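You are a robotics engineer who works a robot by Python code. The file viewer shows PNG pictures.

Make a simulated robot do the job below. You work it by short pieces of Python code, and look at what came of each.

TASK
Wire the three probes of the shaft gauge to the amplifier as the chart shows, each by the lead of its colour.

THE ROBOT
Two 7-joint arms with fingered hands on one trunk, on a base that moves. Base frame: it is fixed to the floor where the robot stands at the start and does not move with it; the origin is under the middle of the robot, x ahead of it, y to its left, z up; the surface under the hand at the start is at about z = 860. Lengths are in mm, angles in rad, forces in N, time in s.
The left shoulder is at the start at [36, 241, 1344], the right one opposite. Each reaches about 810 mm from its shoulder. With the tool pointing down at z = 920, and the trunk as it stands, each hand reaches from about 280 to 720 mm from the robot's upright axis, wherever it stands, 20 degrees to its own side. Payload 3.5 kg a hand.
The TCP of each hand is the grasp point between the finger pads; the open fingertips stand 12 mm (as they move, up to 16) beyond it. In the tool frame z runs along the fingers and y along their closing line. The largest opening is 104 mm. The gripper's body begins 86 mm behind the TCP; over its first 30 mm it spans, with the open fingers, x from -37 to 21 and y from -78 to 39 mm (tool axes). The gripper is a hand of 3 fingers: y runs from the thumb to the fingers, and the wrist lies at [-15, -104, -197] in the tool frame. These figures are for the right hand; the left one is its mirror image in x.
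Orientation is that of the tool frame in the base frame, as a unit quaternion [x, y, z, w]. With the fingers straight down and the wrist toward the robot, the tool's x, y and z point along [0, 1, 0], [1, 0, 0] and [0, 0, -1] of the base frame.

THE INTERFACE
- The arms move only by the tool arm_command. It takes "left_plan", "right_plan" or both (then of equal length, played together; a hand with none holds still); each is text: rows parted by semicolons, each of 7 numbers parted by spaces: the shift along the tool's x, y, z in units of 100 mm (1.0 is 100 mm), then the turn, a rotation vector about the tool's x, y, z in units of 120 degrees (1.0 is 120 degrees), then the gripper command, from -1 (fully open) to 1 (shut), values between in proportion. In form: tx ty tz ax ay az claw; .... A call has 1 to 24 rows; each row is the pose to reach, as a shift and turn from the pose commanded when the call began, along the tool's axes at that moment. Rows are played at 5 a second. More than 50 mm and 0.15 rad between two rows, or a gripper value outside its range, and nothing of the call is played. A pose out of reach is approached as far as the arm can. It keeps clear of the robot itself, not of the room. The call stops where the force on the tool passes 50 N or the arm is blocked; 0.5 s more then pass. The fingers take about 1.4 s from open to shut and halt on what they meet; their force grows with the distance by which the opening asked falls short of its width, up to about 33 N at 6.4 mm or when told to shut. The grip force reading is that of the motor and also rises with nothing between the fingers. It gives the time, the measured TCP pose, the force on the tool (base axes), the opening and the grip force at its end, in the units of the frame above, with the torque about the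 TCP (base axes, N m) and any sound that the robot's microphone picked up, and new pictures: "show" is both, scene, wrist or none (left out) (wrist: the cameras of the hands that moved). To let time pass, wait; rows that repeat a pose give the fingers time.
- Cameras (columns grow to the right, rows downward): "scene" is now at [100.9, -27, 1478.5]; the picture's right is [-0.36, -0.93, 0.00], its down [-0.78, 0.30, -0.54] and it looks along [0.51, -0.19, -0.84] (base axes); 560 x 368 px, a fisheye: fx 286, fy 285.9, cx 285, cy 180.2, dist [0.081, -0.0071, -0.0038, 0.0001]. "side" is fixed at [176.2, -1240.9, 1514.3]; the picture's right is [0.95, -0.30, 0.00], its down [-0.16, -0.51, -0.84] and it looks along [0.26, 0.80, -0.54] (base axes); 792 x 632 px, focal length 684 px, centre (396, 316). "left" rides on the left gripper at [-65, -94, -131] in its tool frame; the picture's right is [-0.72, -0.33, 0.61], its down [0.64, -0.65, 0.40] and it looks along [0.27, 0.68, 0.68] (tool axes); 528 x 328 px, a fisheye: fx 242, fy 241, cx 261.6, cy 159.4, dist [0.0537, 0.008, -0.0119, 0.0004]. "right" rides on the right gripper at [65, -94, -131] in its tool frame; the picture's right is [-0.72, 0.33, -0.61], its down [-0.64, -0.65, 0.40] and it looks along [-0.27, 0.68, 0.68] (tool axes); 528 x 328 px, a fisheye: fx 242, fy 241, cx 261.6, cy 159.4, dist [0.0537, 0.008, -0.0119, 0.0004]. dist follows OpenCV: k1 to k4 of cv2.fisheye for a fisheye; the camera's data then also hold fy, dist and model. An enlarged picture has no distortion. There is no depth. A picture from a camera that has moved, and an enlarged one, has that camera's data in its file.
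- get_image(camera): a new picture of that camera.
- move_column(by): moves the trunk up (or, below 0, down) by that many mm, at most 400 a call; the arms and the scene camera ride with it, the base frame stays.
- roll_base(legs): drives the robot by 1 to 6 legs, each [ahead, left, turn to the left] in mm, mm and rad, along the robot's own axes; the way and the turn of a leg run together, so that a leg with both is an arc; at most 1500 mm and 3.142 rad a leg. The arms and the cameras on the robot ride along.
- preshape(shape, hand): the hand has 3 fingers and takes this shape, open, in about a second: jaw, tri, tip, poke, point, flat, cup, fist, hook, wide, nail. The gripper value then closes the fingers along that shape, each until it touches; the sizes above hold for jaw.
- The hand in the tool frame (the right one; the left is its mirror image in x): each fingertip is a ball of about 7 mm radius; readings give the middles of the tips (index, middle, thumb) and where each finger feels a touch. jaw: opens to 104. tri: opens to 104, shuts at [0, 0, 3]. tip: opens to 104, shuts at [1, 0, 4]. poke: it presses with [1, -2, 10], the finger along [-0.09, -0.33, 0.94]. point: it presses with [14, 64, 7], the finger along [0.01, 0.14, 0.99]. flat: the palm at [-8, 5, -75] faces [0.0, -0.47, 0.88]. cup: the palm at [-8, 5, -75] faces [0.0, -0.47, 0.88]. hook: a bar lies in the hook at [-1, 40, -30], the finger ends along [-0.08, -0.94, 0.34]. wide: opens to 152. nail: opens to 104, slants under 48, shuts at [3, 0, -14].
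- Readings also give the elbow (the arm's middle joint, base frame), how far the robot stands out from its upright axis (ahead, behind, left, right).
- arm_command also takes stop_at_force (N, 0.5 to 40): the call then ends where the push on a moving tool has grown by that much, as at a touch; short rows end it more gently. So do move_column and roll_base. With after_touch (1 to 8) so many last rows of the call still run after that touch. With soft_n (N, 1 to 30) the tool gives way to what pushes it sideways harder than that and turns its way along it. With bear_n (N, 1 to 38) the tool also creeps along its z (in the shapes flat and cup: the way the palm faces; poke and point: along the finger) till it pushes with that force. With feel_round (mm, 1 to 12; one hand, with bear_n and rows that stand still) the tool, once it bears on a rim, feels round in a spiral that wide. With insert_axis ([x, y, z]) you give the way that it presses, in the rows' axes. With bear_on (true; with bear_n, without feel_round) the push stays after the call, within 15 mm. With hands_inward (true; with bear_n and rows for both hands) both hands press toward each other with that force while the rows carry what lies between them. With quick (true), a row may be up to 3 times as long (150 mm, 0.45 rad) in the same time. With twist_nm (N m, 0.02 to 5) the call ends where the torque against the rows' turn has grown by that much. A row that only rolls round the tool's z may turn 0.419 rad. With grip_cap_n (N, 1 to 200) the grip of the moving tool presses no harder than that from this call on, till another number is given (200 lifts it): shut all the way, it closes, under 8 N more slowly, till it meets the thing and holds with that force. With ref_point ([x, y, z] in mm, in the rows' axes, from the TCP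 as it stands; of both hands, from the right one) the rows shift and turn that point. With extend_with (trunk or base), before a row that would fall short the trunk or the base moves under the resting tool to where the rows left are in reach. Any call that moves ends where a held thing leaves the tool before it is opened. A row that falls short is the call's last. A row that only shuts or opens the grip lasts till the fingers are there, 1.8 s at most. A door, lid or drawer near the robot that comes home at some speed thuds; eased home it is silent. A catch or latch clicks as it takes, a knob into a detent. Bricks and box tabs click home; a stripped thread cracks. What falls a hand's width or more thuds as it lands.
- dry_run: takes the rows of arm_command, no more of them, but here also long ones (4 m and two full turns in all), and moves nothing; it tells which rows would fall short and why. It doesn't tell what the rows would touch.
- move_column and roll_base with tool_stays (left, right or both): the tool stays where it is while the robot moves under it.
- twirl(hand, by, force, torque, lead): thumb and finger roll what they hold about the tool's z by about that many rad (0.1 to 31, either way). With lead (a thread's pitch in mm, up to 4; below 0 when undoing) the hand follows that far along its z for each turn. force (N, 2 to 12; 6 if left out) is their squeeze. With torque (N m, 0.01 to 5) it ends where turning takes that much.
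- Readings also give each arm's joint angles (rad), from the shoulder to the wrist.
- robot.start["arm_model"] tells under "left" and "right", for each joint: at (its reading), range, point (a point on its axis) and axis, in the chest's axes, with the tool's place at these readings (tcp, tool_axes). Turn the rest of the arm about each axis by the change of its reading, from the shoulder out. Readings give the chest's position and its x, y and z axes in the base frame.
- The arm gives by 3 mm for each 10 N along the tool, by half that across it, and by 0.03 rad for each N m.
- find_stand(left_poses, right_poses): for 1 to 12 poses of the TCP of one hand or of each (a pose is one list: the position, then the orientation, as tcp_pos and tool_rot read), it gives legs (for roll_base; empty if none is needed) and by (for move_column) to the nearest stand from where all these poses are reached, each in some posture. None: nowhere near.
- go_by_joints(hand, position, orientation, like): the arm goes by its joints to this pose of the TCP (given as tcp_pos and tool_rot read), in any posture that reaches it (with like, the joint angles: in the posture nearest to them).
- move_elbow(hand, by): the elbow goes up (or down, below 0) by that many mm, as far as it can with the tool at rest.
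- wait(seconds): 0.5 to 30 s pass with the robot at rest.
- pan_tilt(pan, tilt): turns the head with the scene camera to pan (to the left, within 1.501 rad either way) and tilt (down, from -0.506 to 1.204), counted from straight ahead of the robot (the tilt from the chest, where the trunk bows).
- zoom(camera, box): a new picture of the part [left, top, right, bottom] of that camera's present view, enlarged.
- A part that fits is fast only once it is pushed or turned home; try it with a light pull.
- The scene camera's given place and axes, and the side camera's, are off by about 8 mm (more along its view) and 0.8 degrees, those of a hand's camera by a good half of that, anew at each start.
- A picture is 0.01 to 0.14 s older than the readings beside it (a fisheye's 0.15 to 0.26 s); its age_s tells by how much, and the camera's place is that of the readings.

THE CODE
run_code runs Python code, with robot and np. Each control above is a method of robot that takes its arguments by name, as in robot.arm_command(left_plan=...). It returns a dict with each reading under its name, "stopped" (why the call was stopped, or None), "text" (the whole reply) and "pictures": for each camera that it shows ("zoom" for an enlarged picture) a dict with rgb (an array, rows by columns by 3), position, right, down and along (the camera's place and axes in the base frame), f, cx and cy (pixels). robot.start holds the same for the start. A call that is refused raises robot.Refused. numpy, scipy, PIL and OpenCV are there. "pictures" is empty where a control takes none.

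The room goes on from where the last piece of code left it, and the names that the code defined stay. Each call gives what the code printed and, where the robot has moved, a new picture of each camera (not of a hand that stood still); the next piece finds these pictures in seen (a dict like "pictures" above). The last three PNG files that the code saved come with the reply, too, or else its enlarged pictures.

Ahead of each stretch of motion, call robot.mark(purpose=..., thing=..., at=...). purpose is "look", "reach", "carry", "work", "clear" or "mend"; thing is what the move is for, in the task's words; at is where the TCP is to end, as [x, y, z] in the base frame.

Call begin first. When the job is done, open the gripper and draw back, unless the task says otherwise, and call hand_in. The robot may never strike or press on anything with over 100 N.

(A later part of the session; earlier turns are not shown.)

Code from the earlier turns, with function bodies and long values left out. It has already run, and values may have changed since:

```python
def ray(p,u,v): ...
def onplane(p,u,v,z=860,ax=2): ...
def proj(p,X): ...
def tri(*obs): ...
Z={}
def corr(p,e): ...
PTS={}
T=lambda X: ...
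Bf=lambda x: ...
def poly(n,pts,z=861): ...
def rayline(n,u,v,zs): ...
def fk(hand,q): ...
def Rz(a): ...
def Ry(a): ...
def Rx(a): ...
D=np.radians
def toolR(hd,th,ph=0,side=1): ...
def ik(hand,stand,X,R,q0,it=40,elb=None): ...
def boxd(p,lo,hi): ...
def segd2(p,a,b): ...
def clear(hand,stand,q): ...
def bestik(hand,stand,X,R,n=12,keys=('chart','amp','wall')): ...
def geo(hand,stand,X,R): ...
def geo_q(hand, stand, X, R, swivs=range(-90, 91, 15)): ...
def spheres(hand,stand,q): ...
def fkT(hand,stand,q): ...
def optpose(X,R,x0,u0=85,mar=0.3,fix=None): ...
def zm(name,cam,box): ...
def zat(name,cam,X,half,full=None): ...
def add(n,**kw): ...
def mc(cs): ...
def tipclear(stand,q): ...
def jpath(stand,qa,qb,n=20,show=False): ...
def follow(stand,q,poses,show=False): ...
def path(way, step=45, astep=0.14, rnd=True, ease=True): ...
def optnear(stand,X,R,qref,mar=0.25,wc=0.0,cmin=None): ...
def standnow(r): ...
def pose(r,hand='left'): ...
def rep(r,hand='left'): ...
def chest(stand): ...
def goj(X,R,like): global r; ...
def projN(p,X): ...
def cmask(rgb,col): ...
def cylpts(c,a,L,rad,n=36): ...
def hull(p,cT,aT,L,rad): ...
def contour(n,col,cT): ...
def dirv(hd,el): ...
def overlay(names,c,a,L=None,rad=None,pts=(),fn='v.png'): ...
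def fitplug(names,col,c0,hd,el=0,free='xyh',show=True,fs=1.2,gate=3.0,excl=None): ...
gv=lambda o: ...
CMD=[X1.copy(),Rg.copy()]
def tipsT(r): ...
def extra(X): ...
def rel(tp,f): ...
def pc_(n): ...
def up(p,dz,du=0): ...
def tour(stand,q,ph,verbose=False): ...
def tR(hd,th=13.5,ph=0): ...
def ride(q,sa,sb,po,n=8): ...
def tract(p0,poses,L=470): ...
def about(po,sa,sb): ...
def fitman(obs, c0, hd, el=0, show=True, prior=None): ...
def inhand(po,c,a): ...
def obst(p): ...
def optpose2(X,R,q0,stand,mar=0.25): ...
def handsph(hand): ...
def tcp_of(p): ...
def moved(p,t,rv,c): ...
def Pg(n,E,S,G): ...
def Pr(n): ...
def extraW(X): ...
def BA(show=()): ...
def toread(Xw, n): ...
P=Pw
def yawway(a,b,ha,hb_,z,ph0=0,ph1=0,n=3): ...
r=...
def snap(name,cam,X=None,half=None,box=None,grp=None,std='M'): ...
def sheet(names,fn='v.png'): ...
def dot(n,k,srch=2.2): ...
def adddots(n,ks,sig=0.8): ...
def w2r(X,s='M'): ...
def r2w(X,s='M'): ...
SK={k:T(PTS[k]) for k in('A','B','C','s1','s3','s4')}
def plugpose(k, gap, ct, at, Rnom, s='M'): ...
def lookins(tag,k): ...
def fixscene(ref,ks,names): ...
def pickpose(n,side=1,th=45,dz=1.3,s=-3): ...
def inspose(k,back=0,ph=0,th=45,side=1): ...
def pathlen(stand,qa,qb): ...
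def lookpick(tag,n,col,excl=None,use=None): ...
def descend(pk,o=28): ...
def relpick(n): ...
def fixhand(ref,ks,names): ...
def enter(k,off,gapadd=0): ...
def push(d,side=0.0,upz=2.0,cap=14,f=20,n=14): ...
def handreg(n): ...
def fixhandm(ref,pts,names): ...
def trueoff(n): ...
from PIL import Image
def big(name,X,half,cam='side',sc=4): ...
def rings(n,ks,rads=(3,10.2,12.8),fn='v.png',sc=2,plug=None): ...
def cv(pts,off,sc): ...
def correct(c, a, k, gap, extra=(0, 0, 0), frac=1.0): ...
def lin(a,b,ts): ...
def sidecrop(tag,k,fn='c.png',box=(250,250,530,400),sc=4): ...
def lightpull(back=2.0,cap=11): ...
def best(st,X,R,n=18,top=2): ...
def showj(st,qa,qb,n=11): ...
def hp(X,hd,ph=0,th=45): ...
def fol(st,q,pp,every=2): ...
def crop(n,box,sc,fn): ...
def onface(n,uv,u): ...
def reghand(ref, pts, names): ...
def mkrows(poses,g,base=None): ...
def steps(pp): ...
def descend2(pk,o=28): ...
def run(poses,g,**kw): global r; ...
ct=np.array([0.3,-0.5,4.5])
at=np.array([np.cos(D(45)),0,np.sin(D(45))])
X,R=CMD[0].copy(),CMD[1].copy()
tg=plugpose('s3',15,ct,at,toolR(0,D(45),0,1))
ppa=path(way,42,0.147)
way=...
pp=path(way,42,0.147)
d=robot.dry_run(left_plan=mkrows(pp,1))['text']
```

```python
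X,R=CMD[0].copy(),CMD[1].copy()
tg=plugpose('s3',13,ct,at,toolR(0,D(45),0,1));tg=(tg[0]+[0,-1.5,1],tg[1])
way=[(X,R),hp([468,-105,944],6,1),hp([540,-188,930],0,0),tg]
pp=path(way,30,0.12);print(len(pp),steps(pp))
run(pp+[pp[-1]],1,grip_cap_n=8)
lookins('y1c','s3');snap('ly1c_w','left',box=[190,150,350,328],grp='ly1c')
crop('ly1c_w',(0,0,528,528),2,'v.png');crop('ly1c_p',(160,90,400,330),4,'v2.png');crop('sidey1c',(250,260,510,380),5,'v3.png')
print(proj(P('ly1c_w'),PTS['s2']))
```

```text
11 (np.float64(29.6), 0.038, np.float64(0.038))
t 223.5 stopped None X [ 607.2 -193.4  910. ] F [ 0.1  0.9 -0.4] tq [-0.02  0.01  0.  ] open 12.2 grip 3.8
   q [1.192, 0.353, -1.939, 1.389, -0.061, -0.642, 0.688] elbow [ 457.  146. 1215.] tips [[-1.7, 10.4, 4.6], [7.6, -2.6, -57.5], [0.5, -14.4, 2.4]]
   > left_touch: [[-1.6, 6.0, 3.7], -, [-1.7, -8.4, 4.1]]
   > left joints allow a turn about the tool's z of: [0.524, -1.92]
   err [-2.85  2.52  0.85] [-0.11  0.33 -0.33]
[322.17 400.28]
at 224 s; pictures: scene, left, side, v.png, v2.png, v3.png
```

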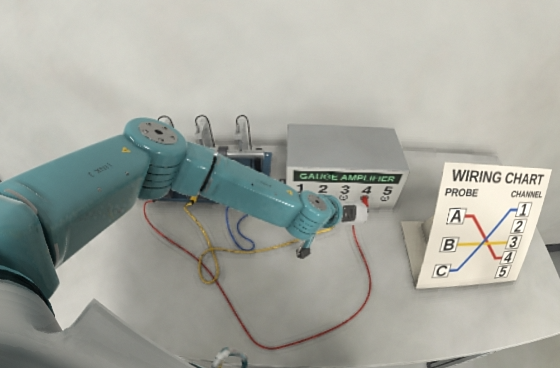

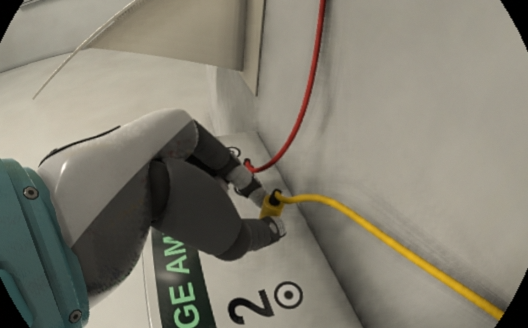

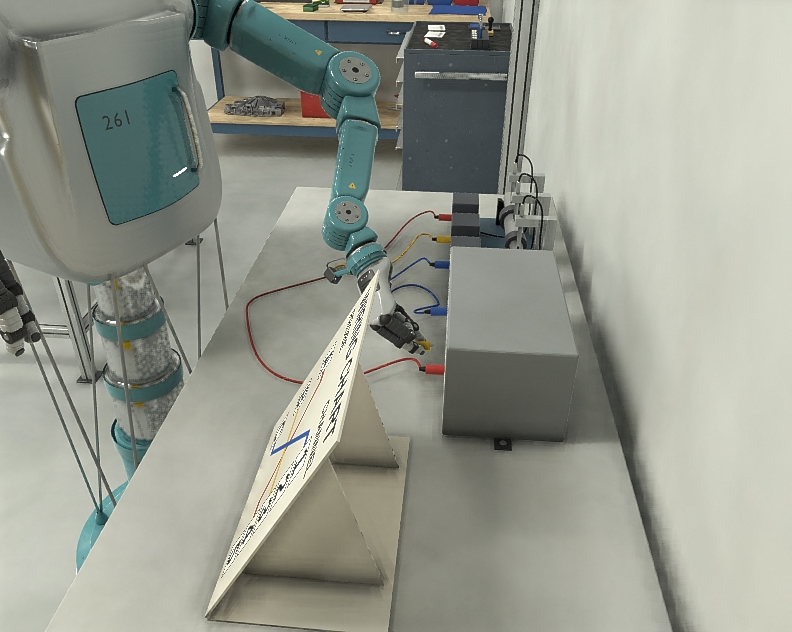

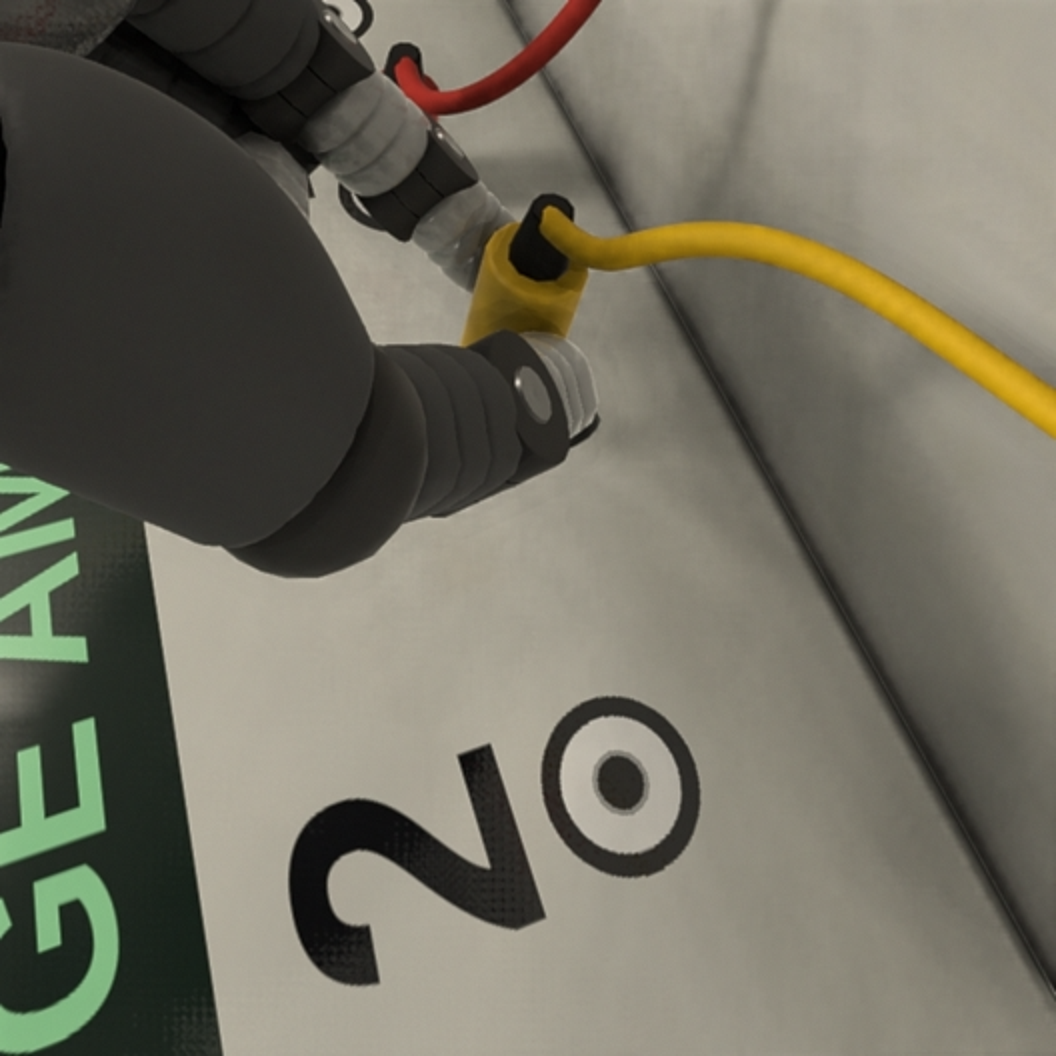

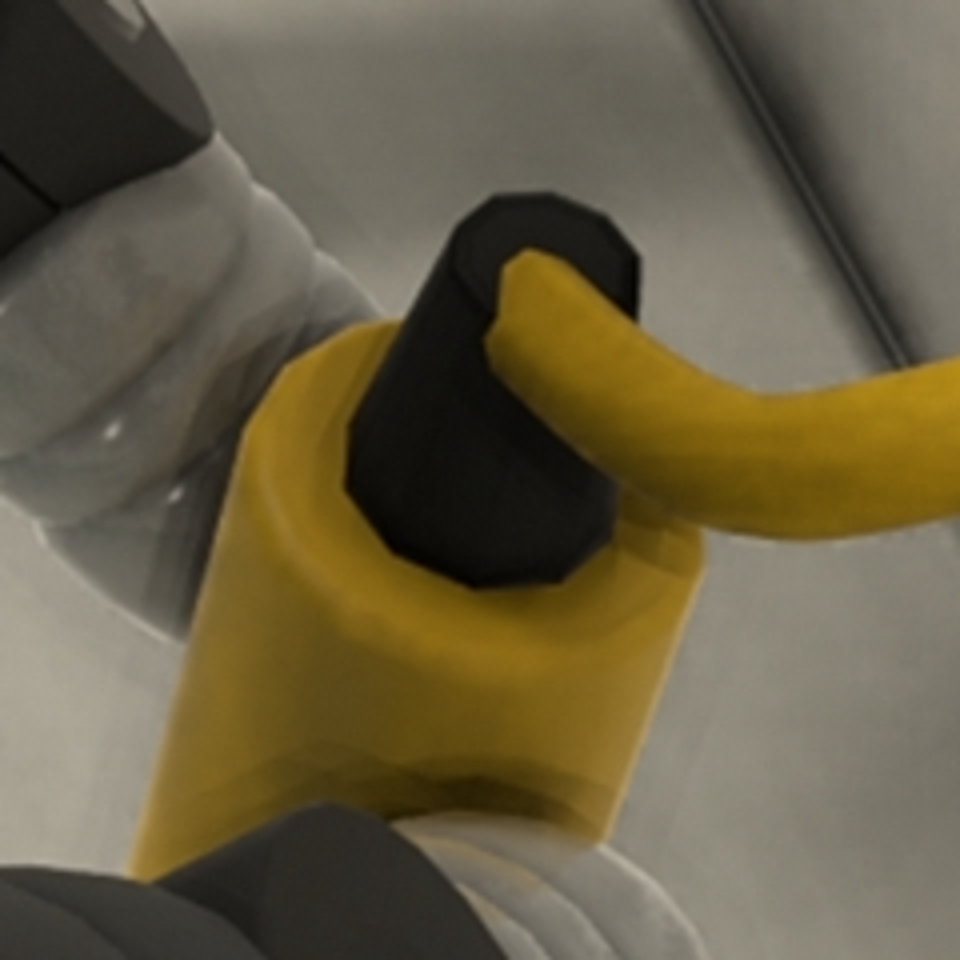

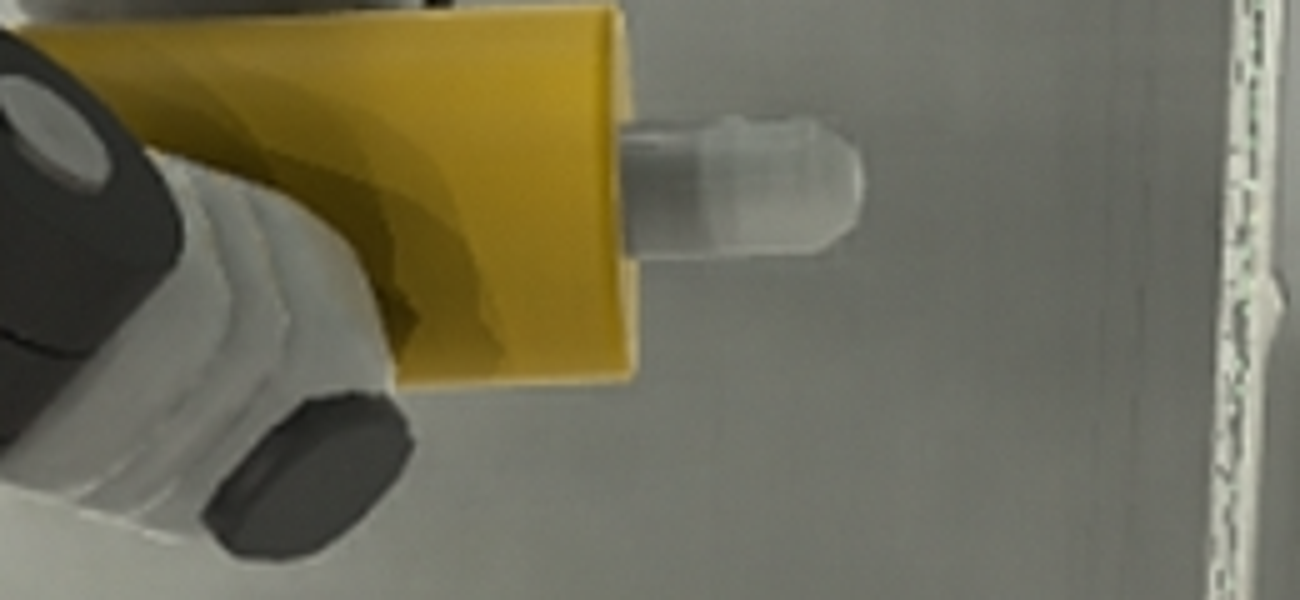

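```python
fixhandm('ly1c_w',{'s2':cv([(621,783)],(0,0),2)[0]},['ly1c_p'])
obs={'ly1c_p':dict(sil=cv([(131,870),(188,635),(244,428),(283,366),(350,325),(607,838),(655,700),(704,565)],(160,90),4),end=cv([(546,266)],(160,90),4)[0]),
     'sidey1c':dict(sil=cv([(40,27),(300,16),(590,4),(410,391),(615,385),(629,60),(640,320)],(250,260),5),tip=cv([(866,182)],(250,260),5)[0])}
X,R=pose(r)
c,a=fitman(obs,r2w(X+R@ct),0,0);offw=trueoff('ly1c_p');print('tip off',c+a*22.3-SK['s3'],offw)
rings('ly1c_w',['s2','s3','s4','s5'],rads=(3,11),plug=(c,a),fn='v2.png')
for k,col in (('s1','blue'),('s4','red')):
    snap('side_'+k,'side',SK[k]+[-20,0,0],40);f=fitplug(['side_'+k],col,SK[k]-[14.2,0,0],0,free='xze',show=False);print(k,f[:3]+dirv(f[3],f[4])*14-SK[k])
```

```text
hand fix [ 0.   3.  -2.2] [[-0.0, 0.0]]
fit [ 611.26 -192.13  904.57] hd,el [0.2 5.4] rms 0.27
tip off [-15.17   4.45   1.5 ] [ 0.12  0.76 -2.23]
fit [634.44, -84.7, 903.41] hd,el [0.  3.8] L,r [28.0, 7.5] med 0.59 365
s1 [-0.98  0.   -0.86]
fit [634.07, -252.87, 904.92] hd,el [ 0.  -0.1] L,r [28.0, 7.5] med 0.94 439
s4 [-0.28  0.   -0.33]
at 224 s; pictures: v.png, v2.png
```

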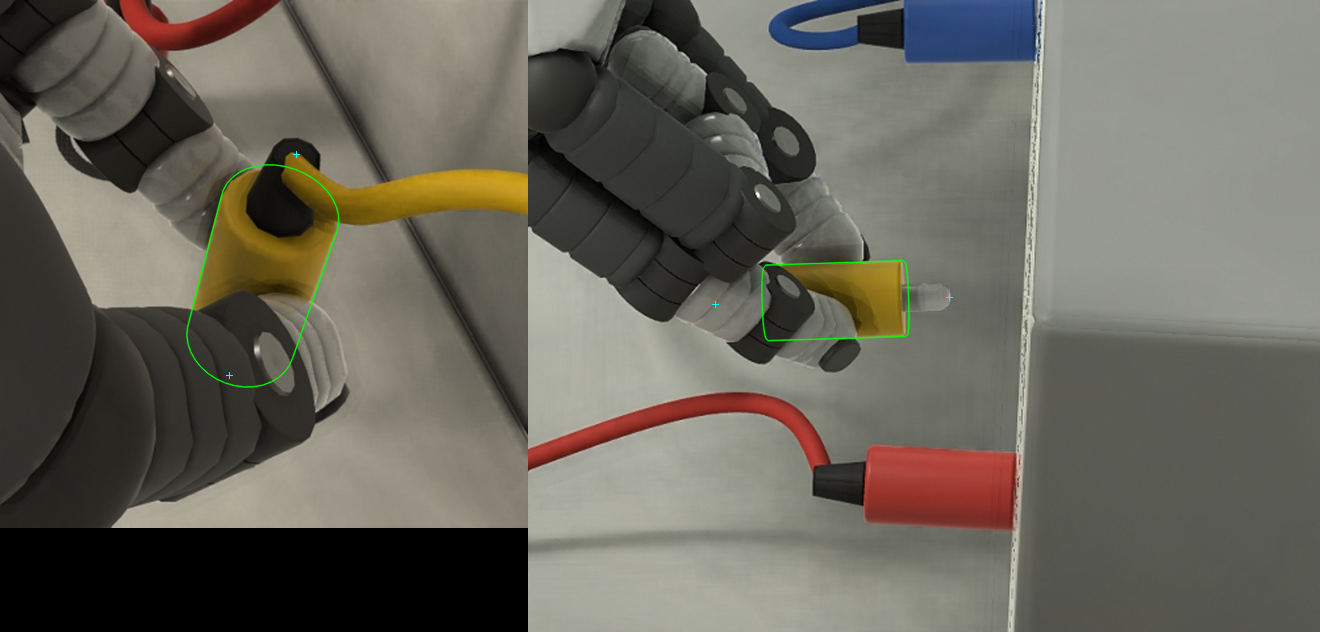

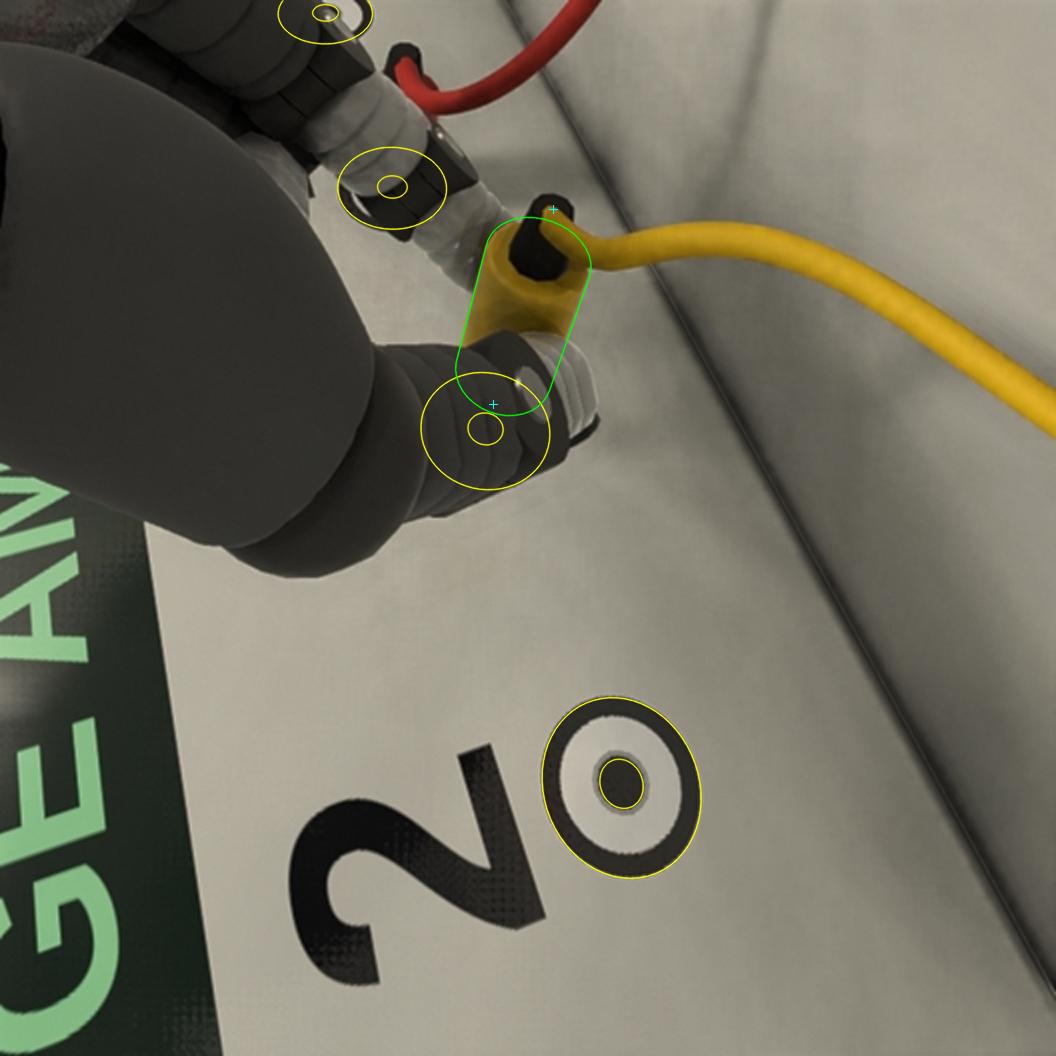

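```python
X,R=pose(r);ct,at=inhand((X,R),c-offw,a)
tg=correct(c,a,'s3',4.8,extra=np.array([0,1.0,-0.1]),frac=0.9);print(tg[0]-CMD[0])
run(lin(CMD,tg,(.2,.5,.8,1,1)),1,grip_cap_n=9)
X,R=pose(r);print('tip off by readings',X+offw+R@(ct+at*22.3)-SK['s3'])
lookins('y1d','s3');snap('ly1d_w','left',box=[190,150,350,328],grp='ly1d')
crop('ly1d_w',(0,0,528,528),2,'v.png');crop('ly1d_p',(160,90,400,330),4,'v2.png');crop('sidey1d',(270,260,530,380),5,'v3.png')
```

```text
in hand [ 0.55 -0.54  5.04] pitch 39.3 yaw -0.5
[10.73 -3.36  0.63]
t 224.7 stopped None X [ 617.3 -195.6  909.2] F [-0.4  0.9  0.4] tq [ 0.02 -0.    0.03] open 10.5 grip 3.9
   q [1.243, 0.332, -1.967, 1.321, 0.094, -0.538, 0.649] elbow [ 464.  135. 1225.] tips [[-1.7, 10.4, 4.6], [7.4, -2.8, -56.0], [0.4, -14.6, 2.7]]
   > left_touch: [[-1.6, 5.9, 4.1], -, [-1.3, -8.9, 3.9]]
   > left joints allow a turn about the tool's z of: [0.524, -1.92]
   err [-3.46  3.73 -0.58] [ 0.22  0.05 -0.14]
tip off by readings [-5.22  2.31 -1.39]
at 225 s; pictures: scene, left, side, v.png, v2.png, v3.png
```

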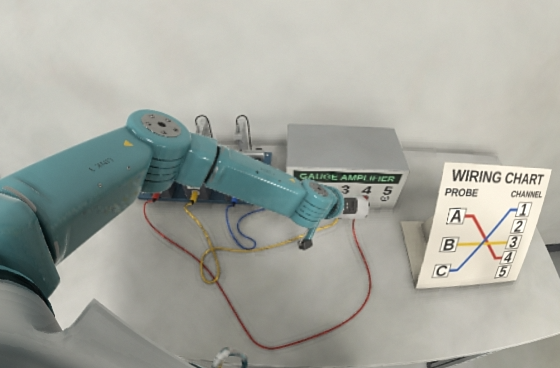

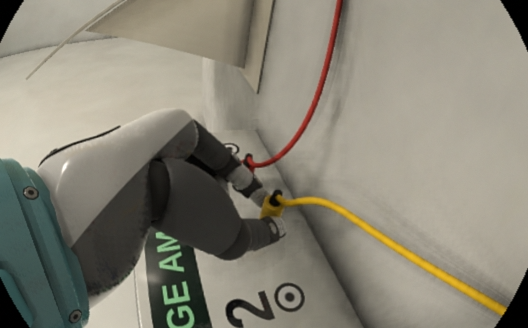

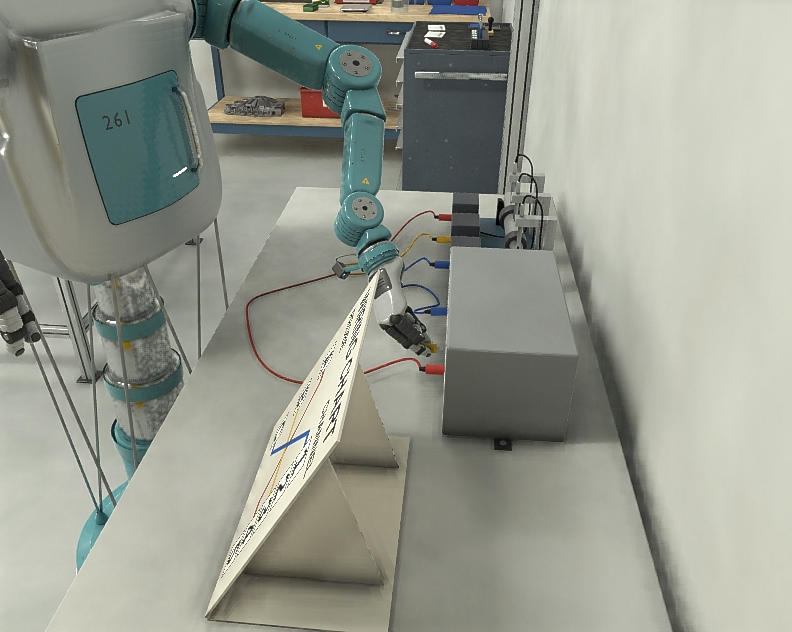

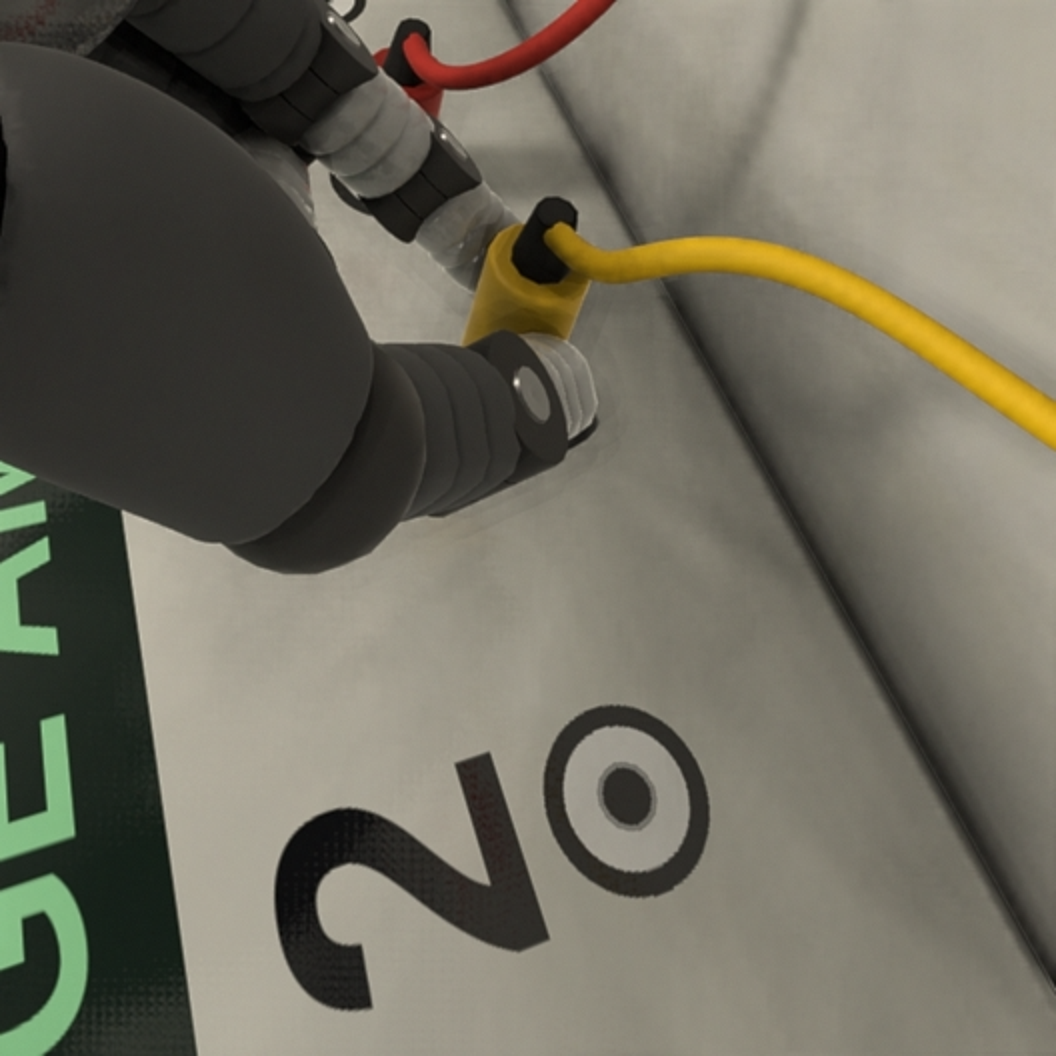

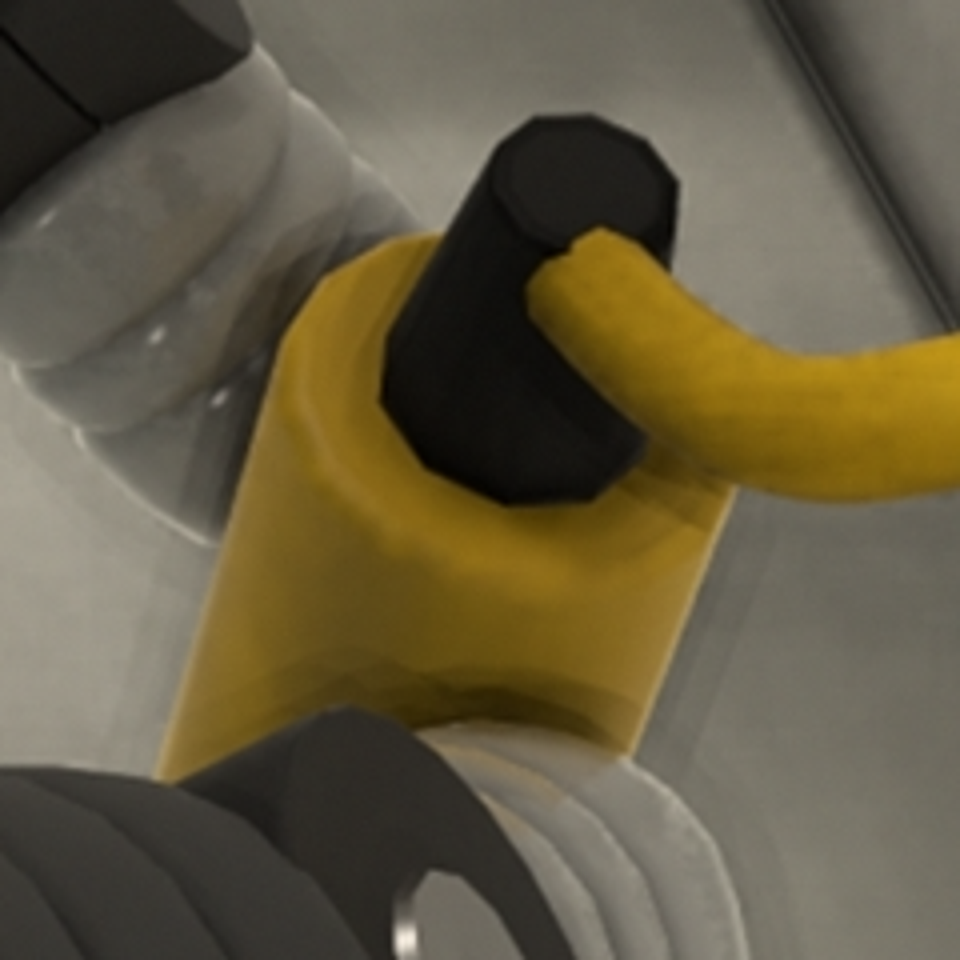

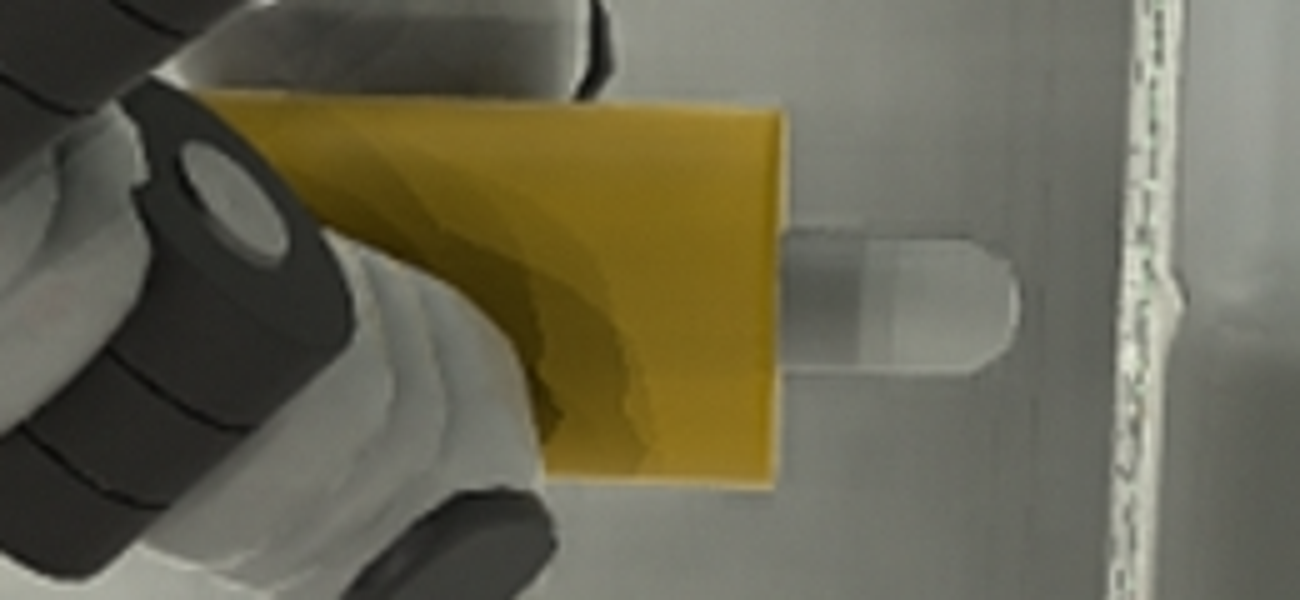

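```python
fixhandm('ly1d_w',{'s2':cv([(627,797)],(0,0),2)[0]},['ly1d_p'])
obs={'ly1d_p':dict(sil=cv([(157,775),(222,540),(281,342),(322,280),(390,240),(634,752),(690,615),(738,490)],(160,90),4),end=cv([(586,183)],(160,90),4)[0]),
     'sidey1d':dict(sil=cv([(210,89),(480,98),(760,107),(560,482),(760,490),(789,170),(780,430)],(270,260),5),tip=cv([(1021,305)],(270,260),5)[0])}
c,a=fitman(obs,c+[10,-3,0],0,0);offw=trueoff('ly1d_p');off=c+a*22.3-SK['s3'];print('tip off',off,offw)
```

```text
hand fix [ 0.5  3.6 -0.7] [[-0.0, 0.0]]
fit [ 621.13 -196.07  903.84] hd,el [-0.3  1.5] rms 0.24
tip off [-5.2   0.32 -0.76] [ 0.56  1.3  -0.75]
at 225 s; pictures: v.png
```

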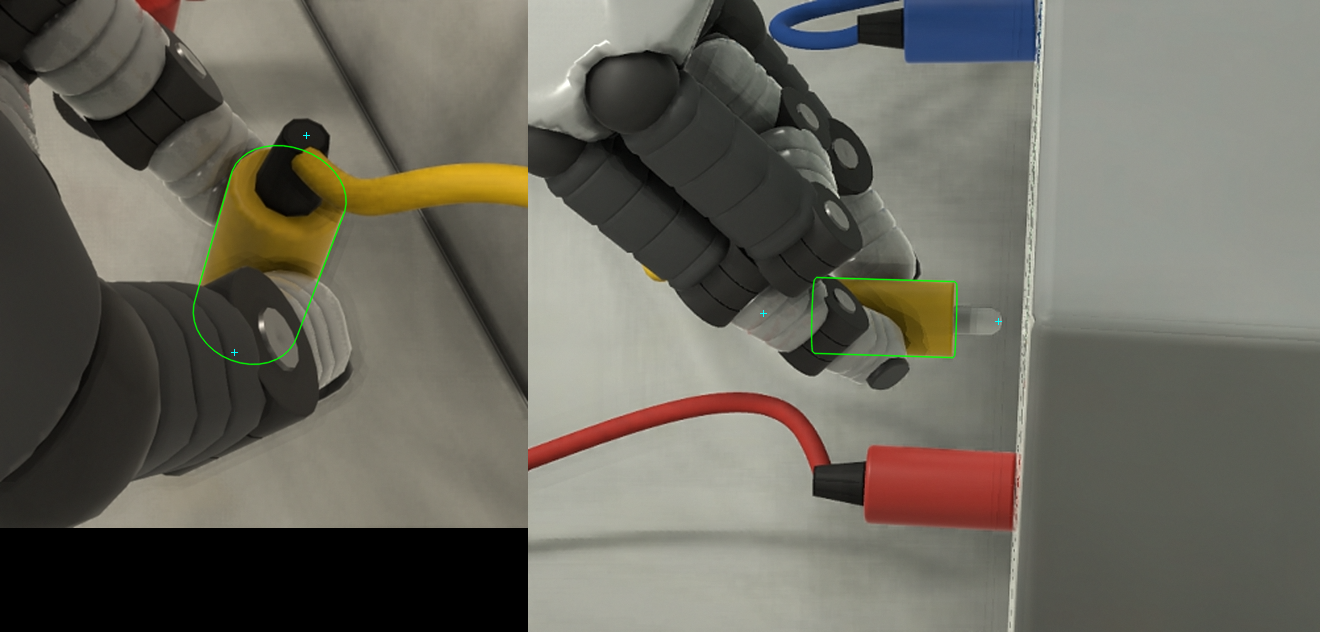

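```python
robot.mark(purpose="work",thing="yellow lead's second plug into channel 3",at=Bf(pose(r)[0]+[14,0,0]).round().tolist())
enter('s3',np.array([-5.2,0.2,-0.4]))
sidecrop('y1e','s3',box=(270,255,530,385),sc=5)
```

```text
t 227.0 stopped stopped in row 9 (left hand): the force on the tool changed by as much as was asked; the commanded pose now lies on the row's line, as far along as the tool got X [ 625.7 -198.4  909.8] F [-1.8  0.2  0.1] tq [ 0.02 -0.04 -0.01] open 9.8 grip 9.3
   q [1.248, 0.321, -1.967, 1.283, 0.112, -0.508, 0.637] elbow [ 464.  130. 1228.] tips [[-2.0, 9.3, 4.0], [8.0, -1.7, -58.6], [-0.6, -12.7, 3.7]]
   > left_touch: [[-2.0, 5.7, 3.6], -, [-1.7, -8.3, 3.3]]
   > left joints allow a turn about the tool's z of: [0.349, -1.92]
   > stopped in row 9 (left hand): the force on the tool changed by as much as was asked; the commanded pose now lies on the row's line, as far along as the tool got
   err [ 0.    1.05 -0.38] [ 0.12  0.03 -0.18]
pin depth by travel 3.2
at 227 s; pictures: scene, left, side, c.png
```

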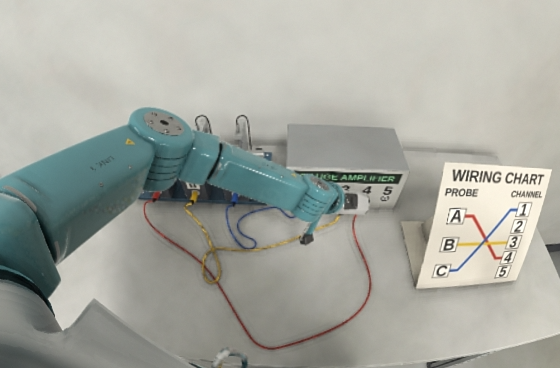

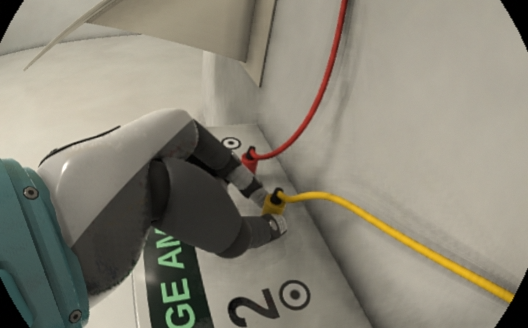

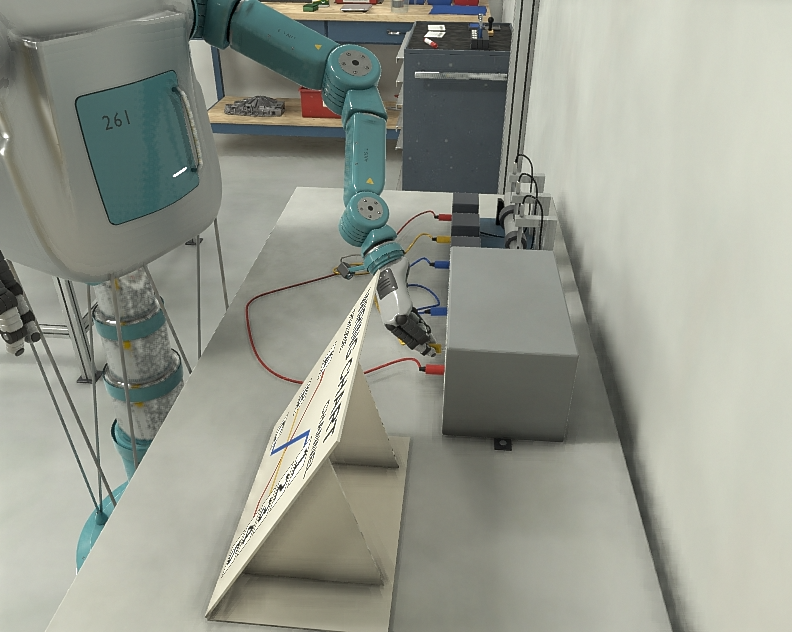

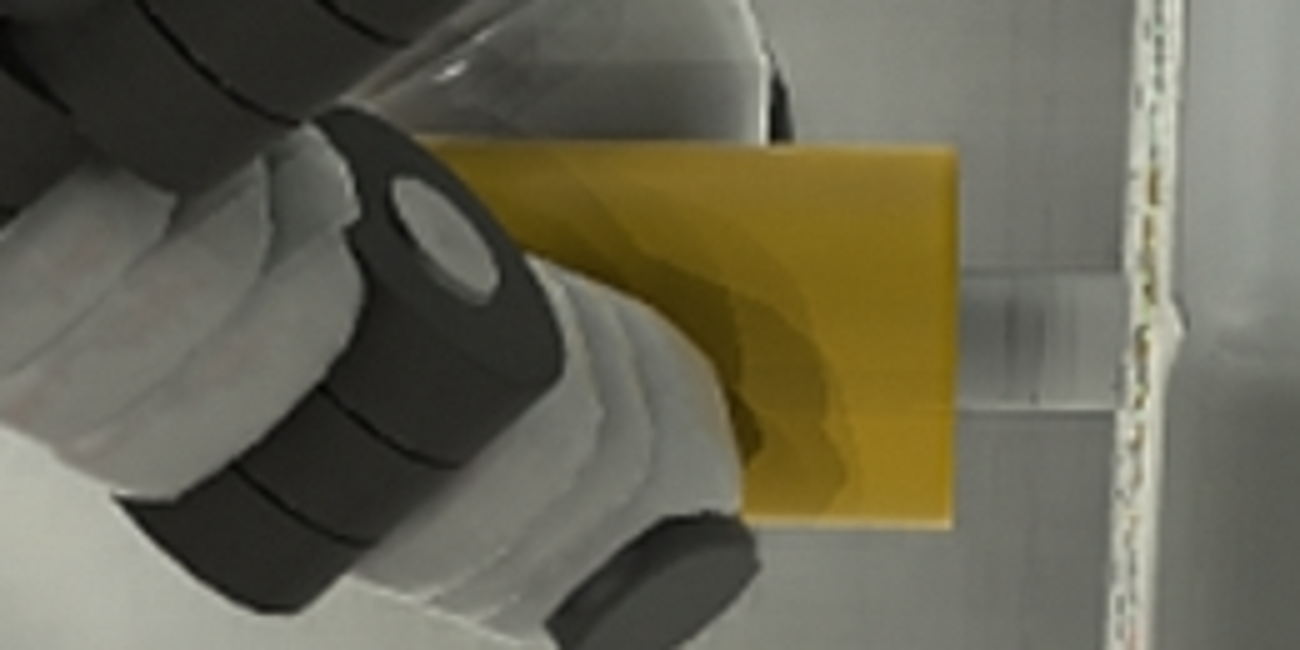

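```python
push(10,1.2,0.5,cap=14,f=18,n=8)
sidecrop('y1f','s3',box=(270,255,530,385),sc=5)
```

```text
t 229.1 stopped None X [ 629.3 -198.1  909.5] F [-10.5   0.4   0.7] tq [0.01 0.06 0.05] open 9.8 grip 14.0
   q [1.253, 0.318, -1.97, 1.26, 0.131, -0.476, 0.627] elbow [ 463.  134. 1231.] tips [[-2.0, 9.3, 4.0], [7.5, -3.3, -58.3], [-2.1, -13.4, 3.1]]
   > left_touch: [[-0.4, 5.6, 5.0], -, [-1.6, -8.8, 2.6]]
   > left joints allow a turn about the tool's z of: [0.349, -1.92]
   err [-6.44  0.15 -1.18] [-0.04  0.48 -0.33]
at 229 s; pictures: scene, left, side, c.png
```

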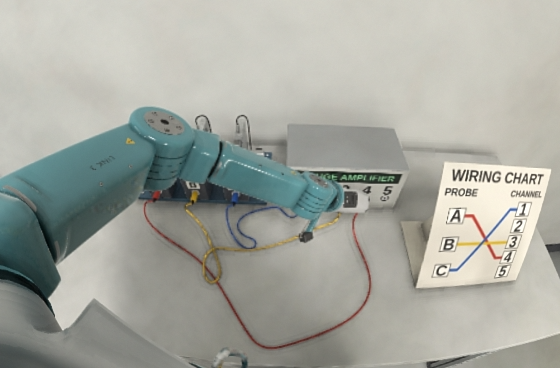

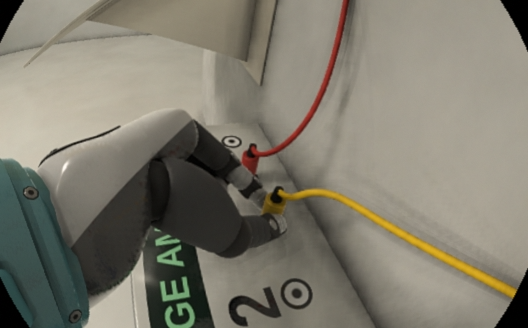

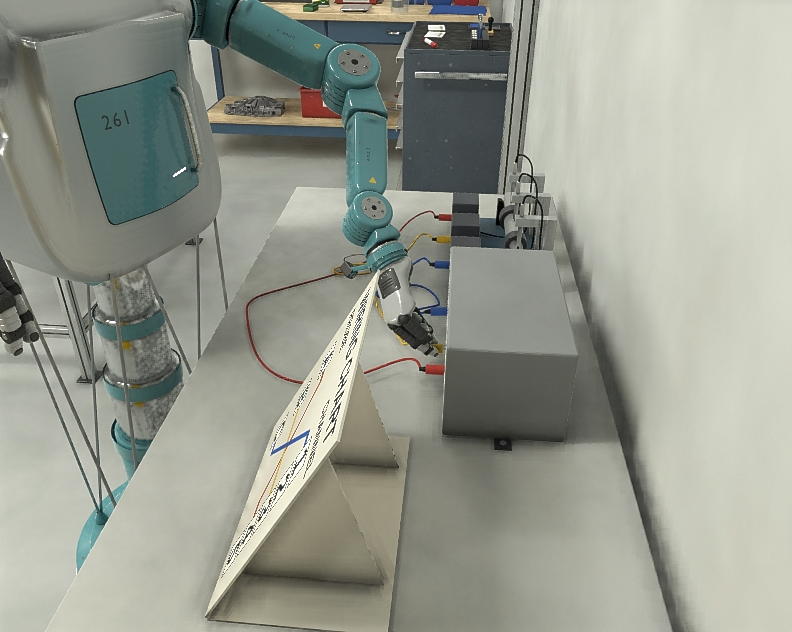

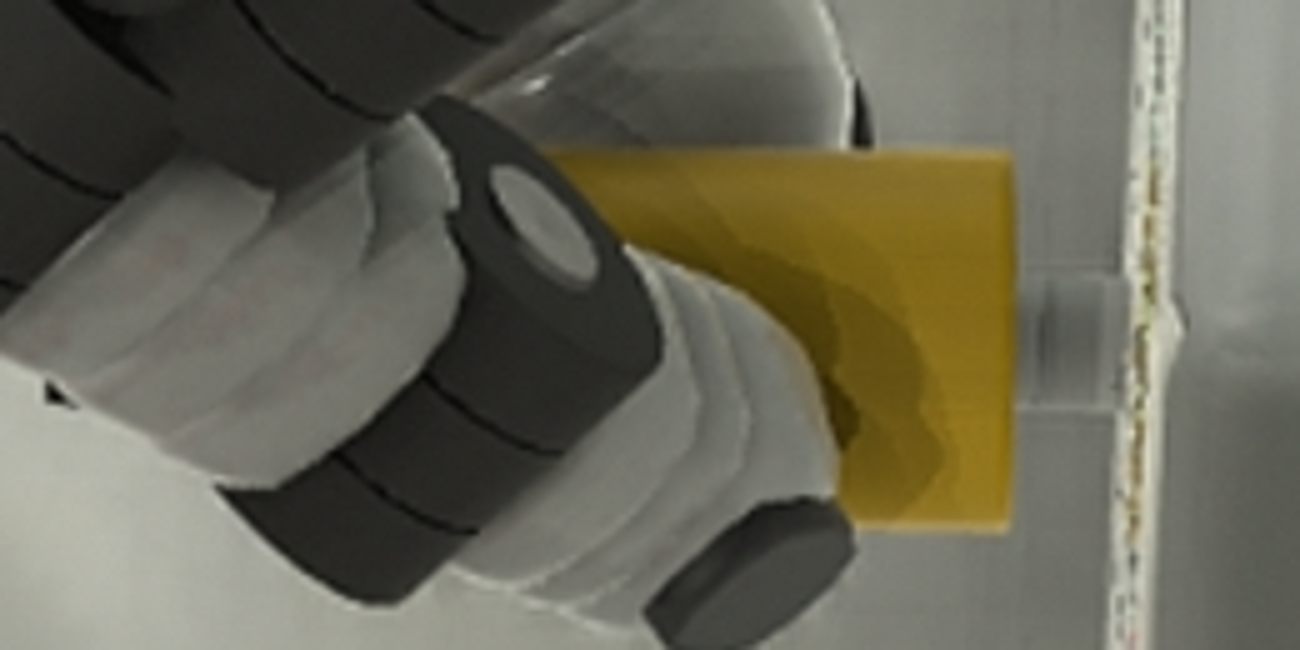

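```python
push(9.5,1.2,0.2,cap=15,f=9,n=9)
sidecrop('y1g','s3',box=(270,255,530,385),sc=5)
```

```text
t 231.8 stopped None X [ 639.5 -197.8  914.4] F [-11.5   2.2   3.8] tq [0.03 0.08 0.09] open 9.0 grip 14.7
   q [1.264, 0.316, -1.974, 1.23, 0.152, -0.449, 0.618] elbow [ 465.  131. 1234.] tips [[-3.5, 8.3, 4.1], [7.5, -3.3, -58.3], [-0.5, -10.9, 1.6]]
   > left_touch: [[-5.5, 4.9, 5.3], -, [-1.1, -9.1, 5.9]]
   > left joints allow a turn about the tool's z of: [0.349, -1.92]
   > heard: snap
   err [-5.66 -0.74  3.52] [-0.14  0.24 -0.25]
at 232 s; pictures: scene, left, side, c.png
```

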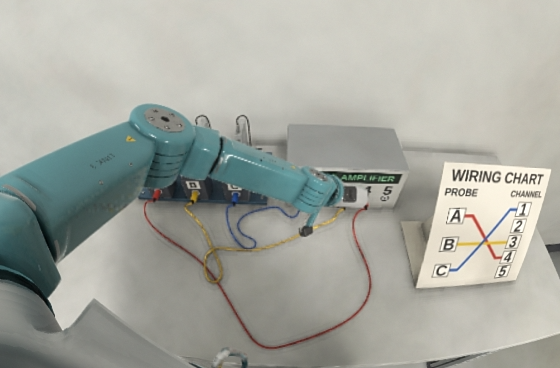

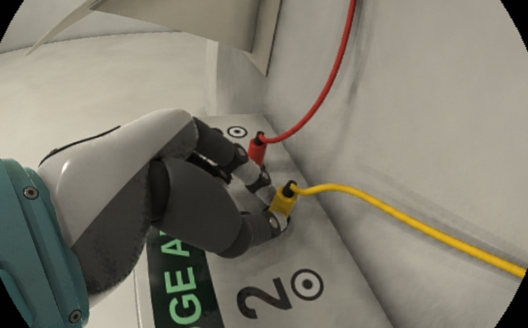

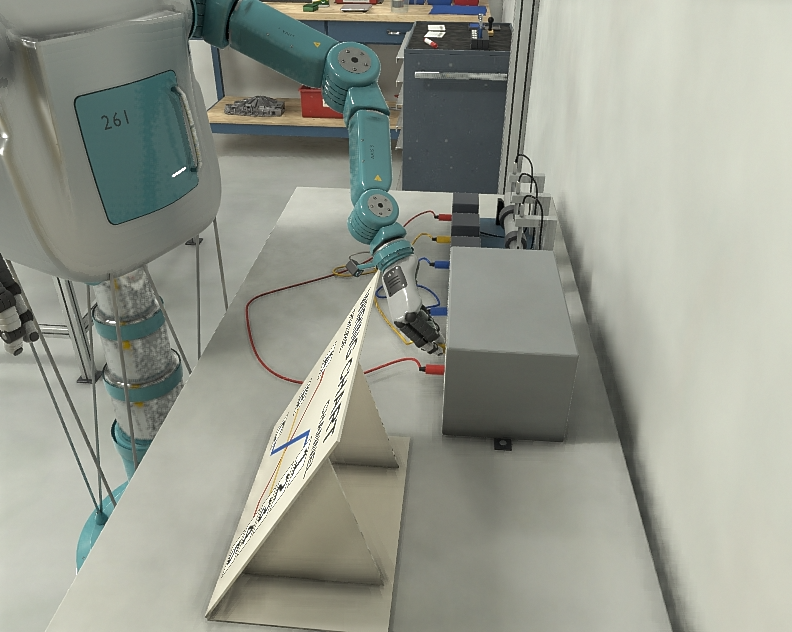

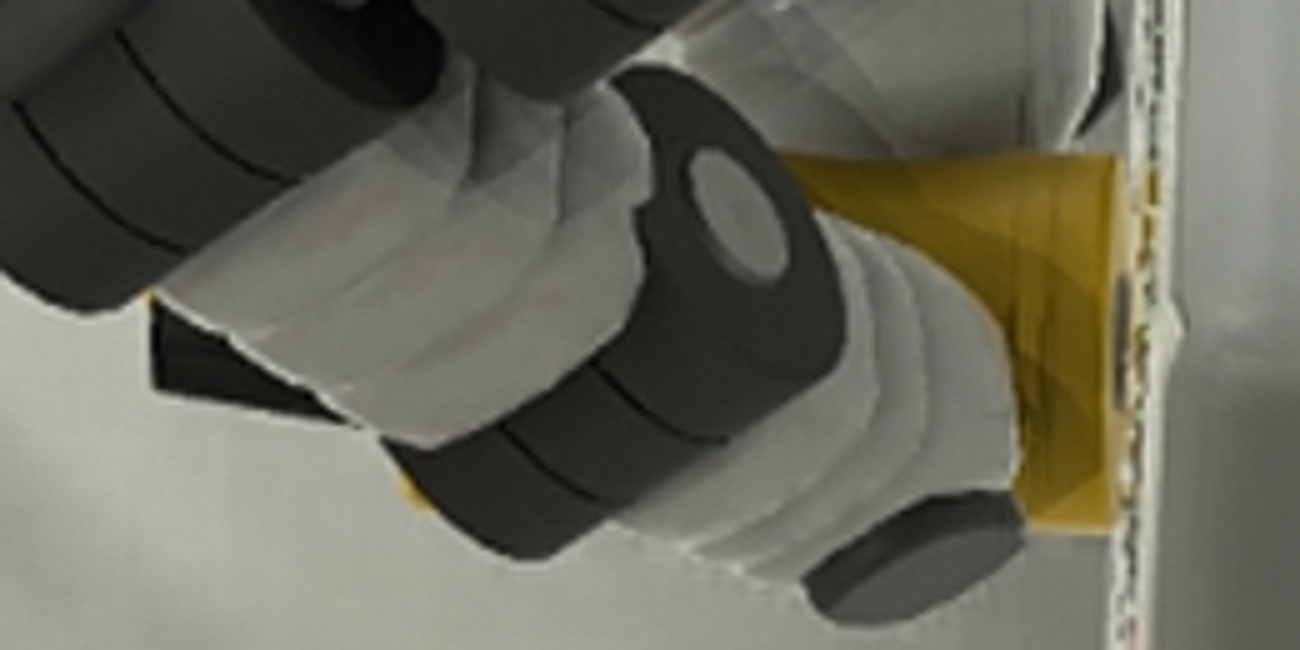

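```python
a=(CMD[0].copy(),CMD[1].copy())
robot.mark(purpose="work",thing="seat the yellow plug squarely in channel 3 and try it with a light pull",at=Bf([634,-198,909.5]).round().tolist())
b=(np.array([638.5,-197.8,911.0]),a[1])
run(lin(a,b,(.6,1,1)),[1,gv(24),gv(24)],grip_cap_n=9)
sidecrop('y1h','s3',box=(270,255,530,385),sc=5)
print([r2w(t).round(1) for t in tipsT(r)[[0,2]]])
```

```text
t 232.9 stopped None X [ 638.8 -196.5  912. ] F [-1.4 -0.6 -0.4] tq [0.   0.02 0.05] open 21.3 grip 0.0
   q [1.258, 0.318, -1.97, 1.237, 0.14, -0.463, 0.616] elbow [ 462.  132. 1230.] tips [[-2.8, 15.6, 3.6], [8.2, -3.5, -57.6], [-1.9, -16.6, 1.9]]
   > left_touch: [-, -, [4.0, -17.7, 10.6]]
   > left joints allow a turn about the tool's z of: [0.349, -1.92]
   err [0.27 1.29 1.  ] [ 0.22  0.05 -0.14]
[array([ 638.7, -214.7,  907.4]), array([ 638.6, -182.5,  909.4])]
at 233 s; pictures: scene, left, side, c.png
```

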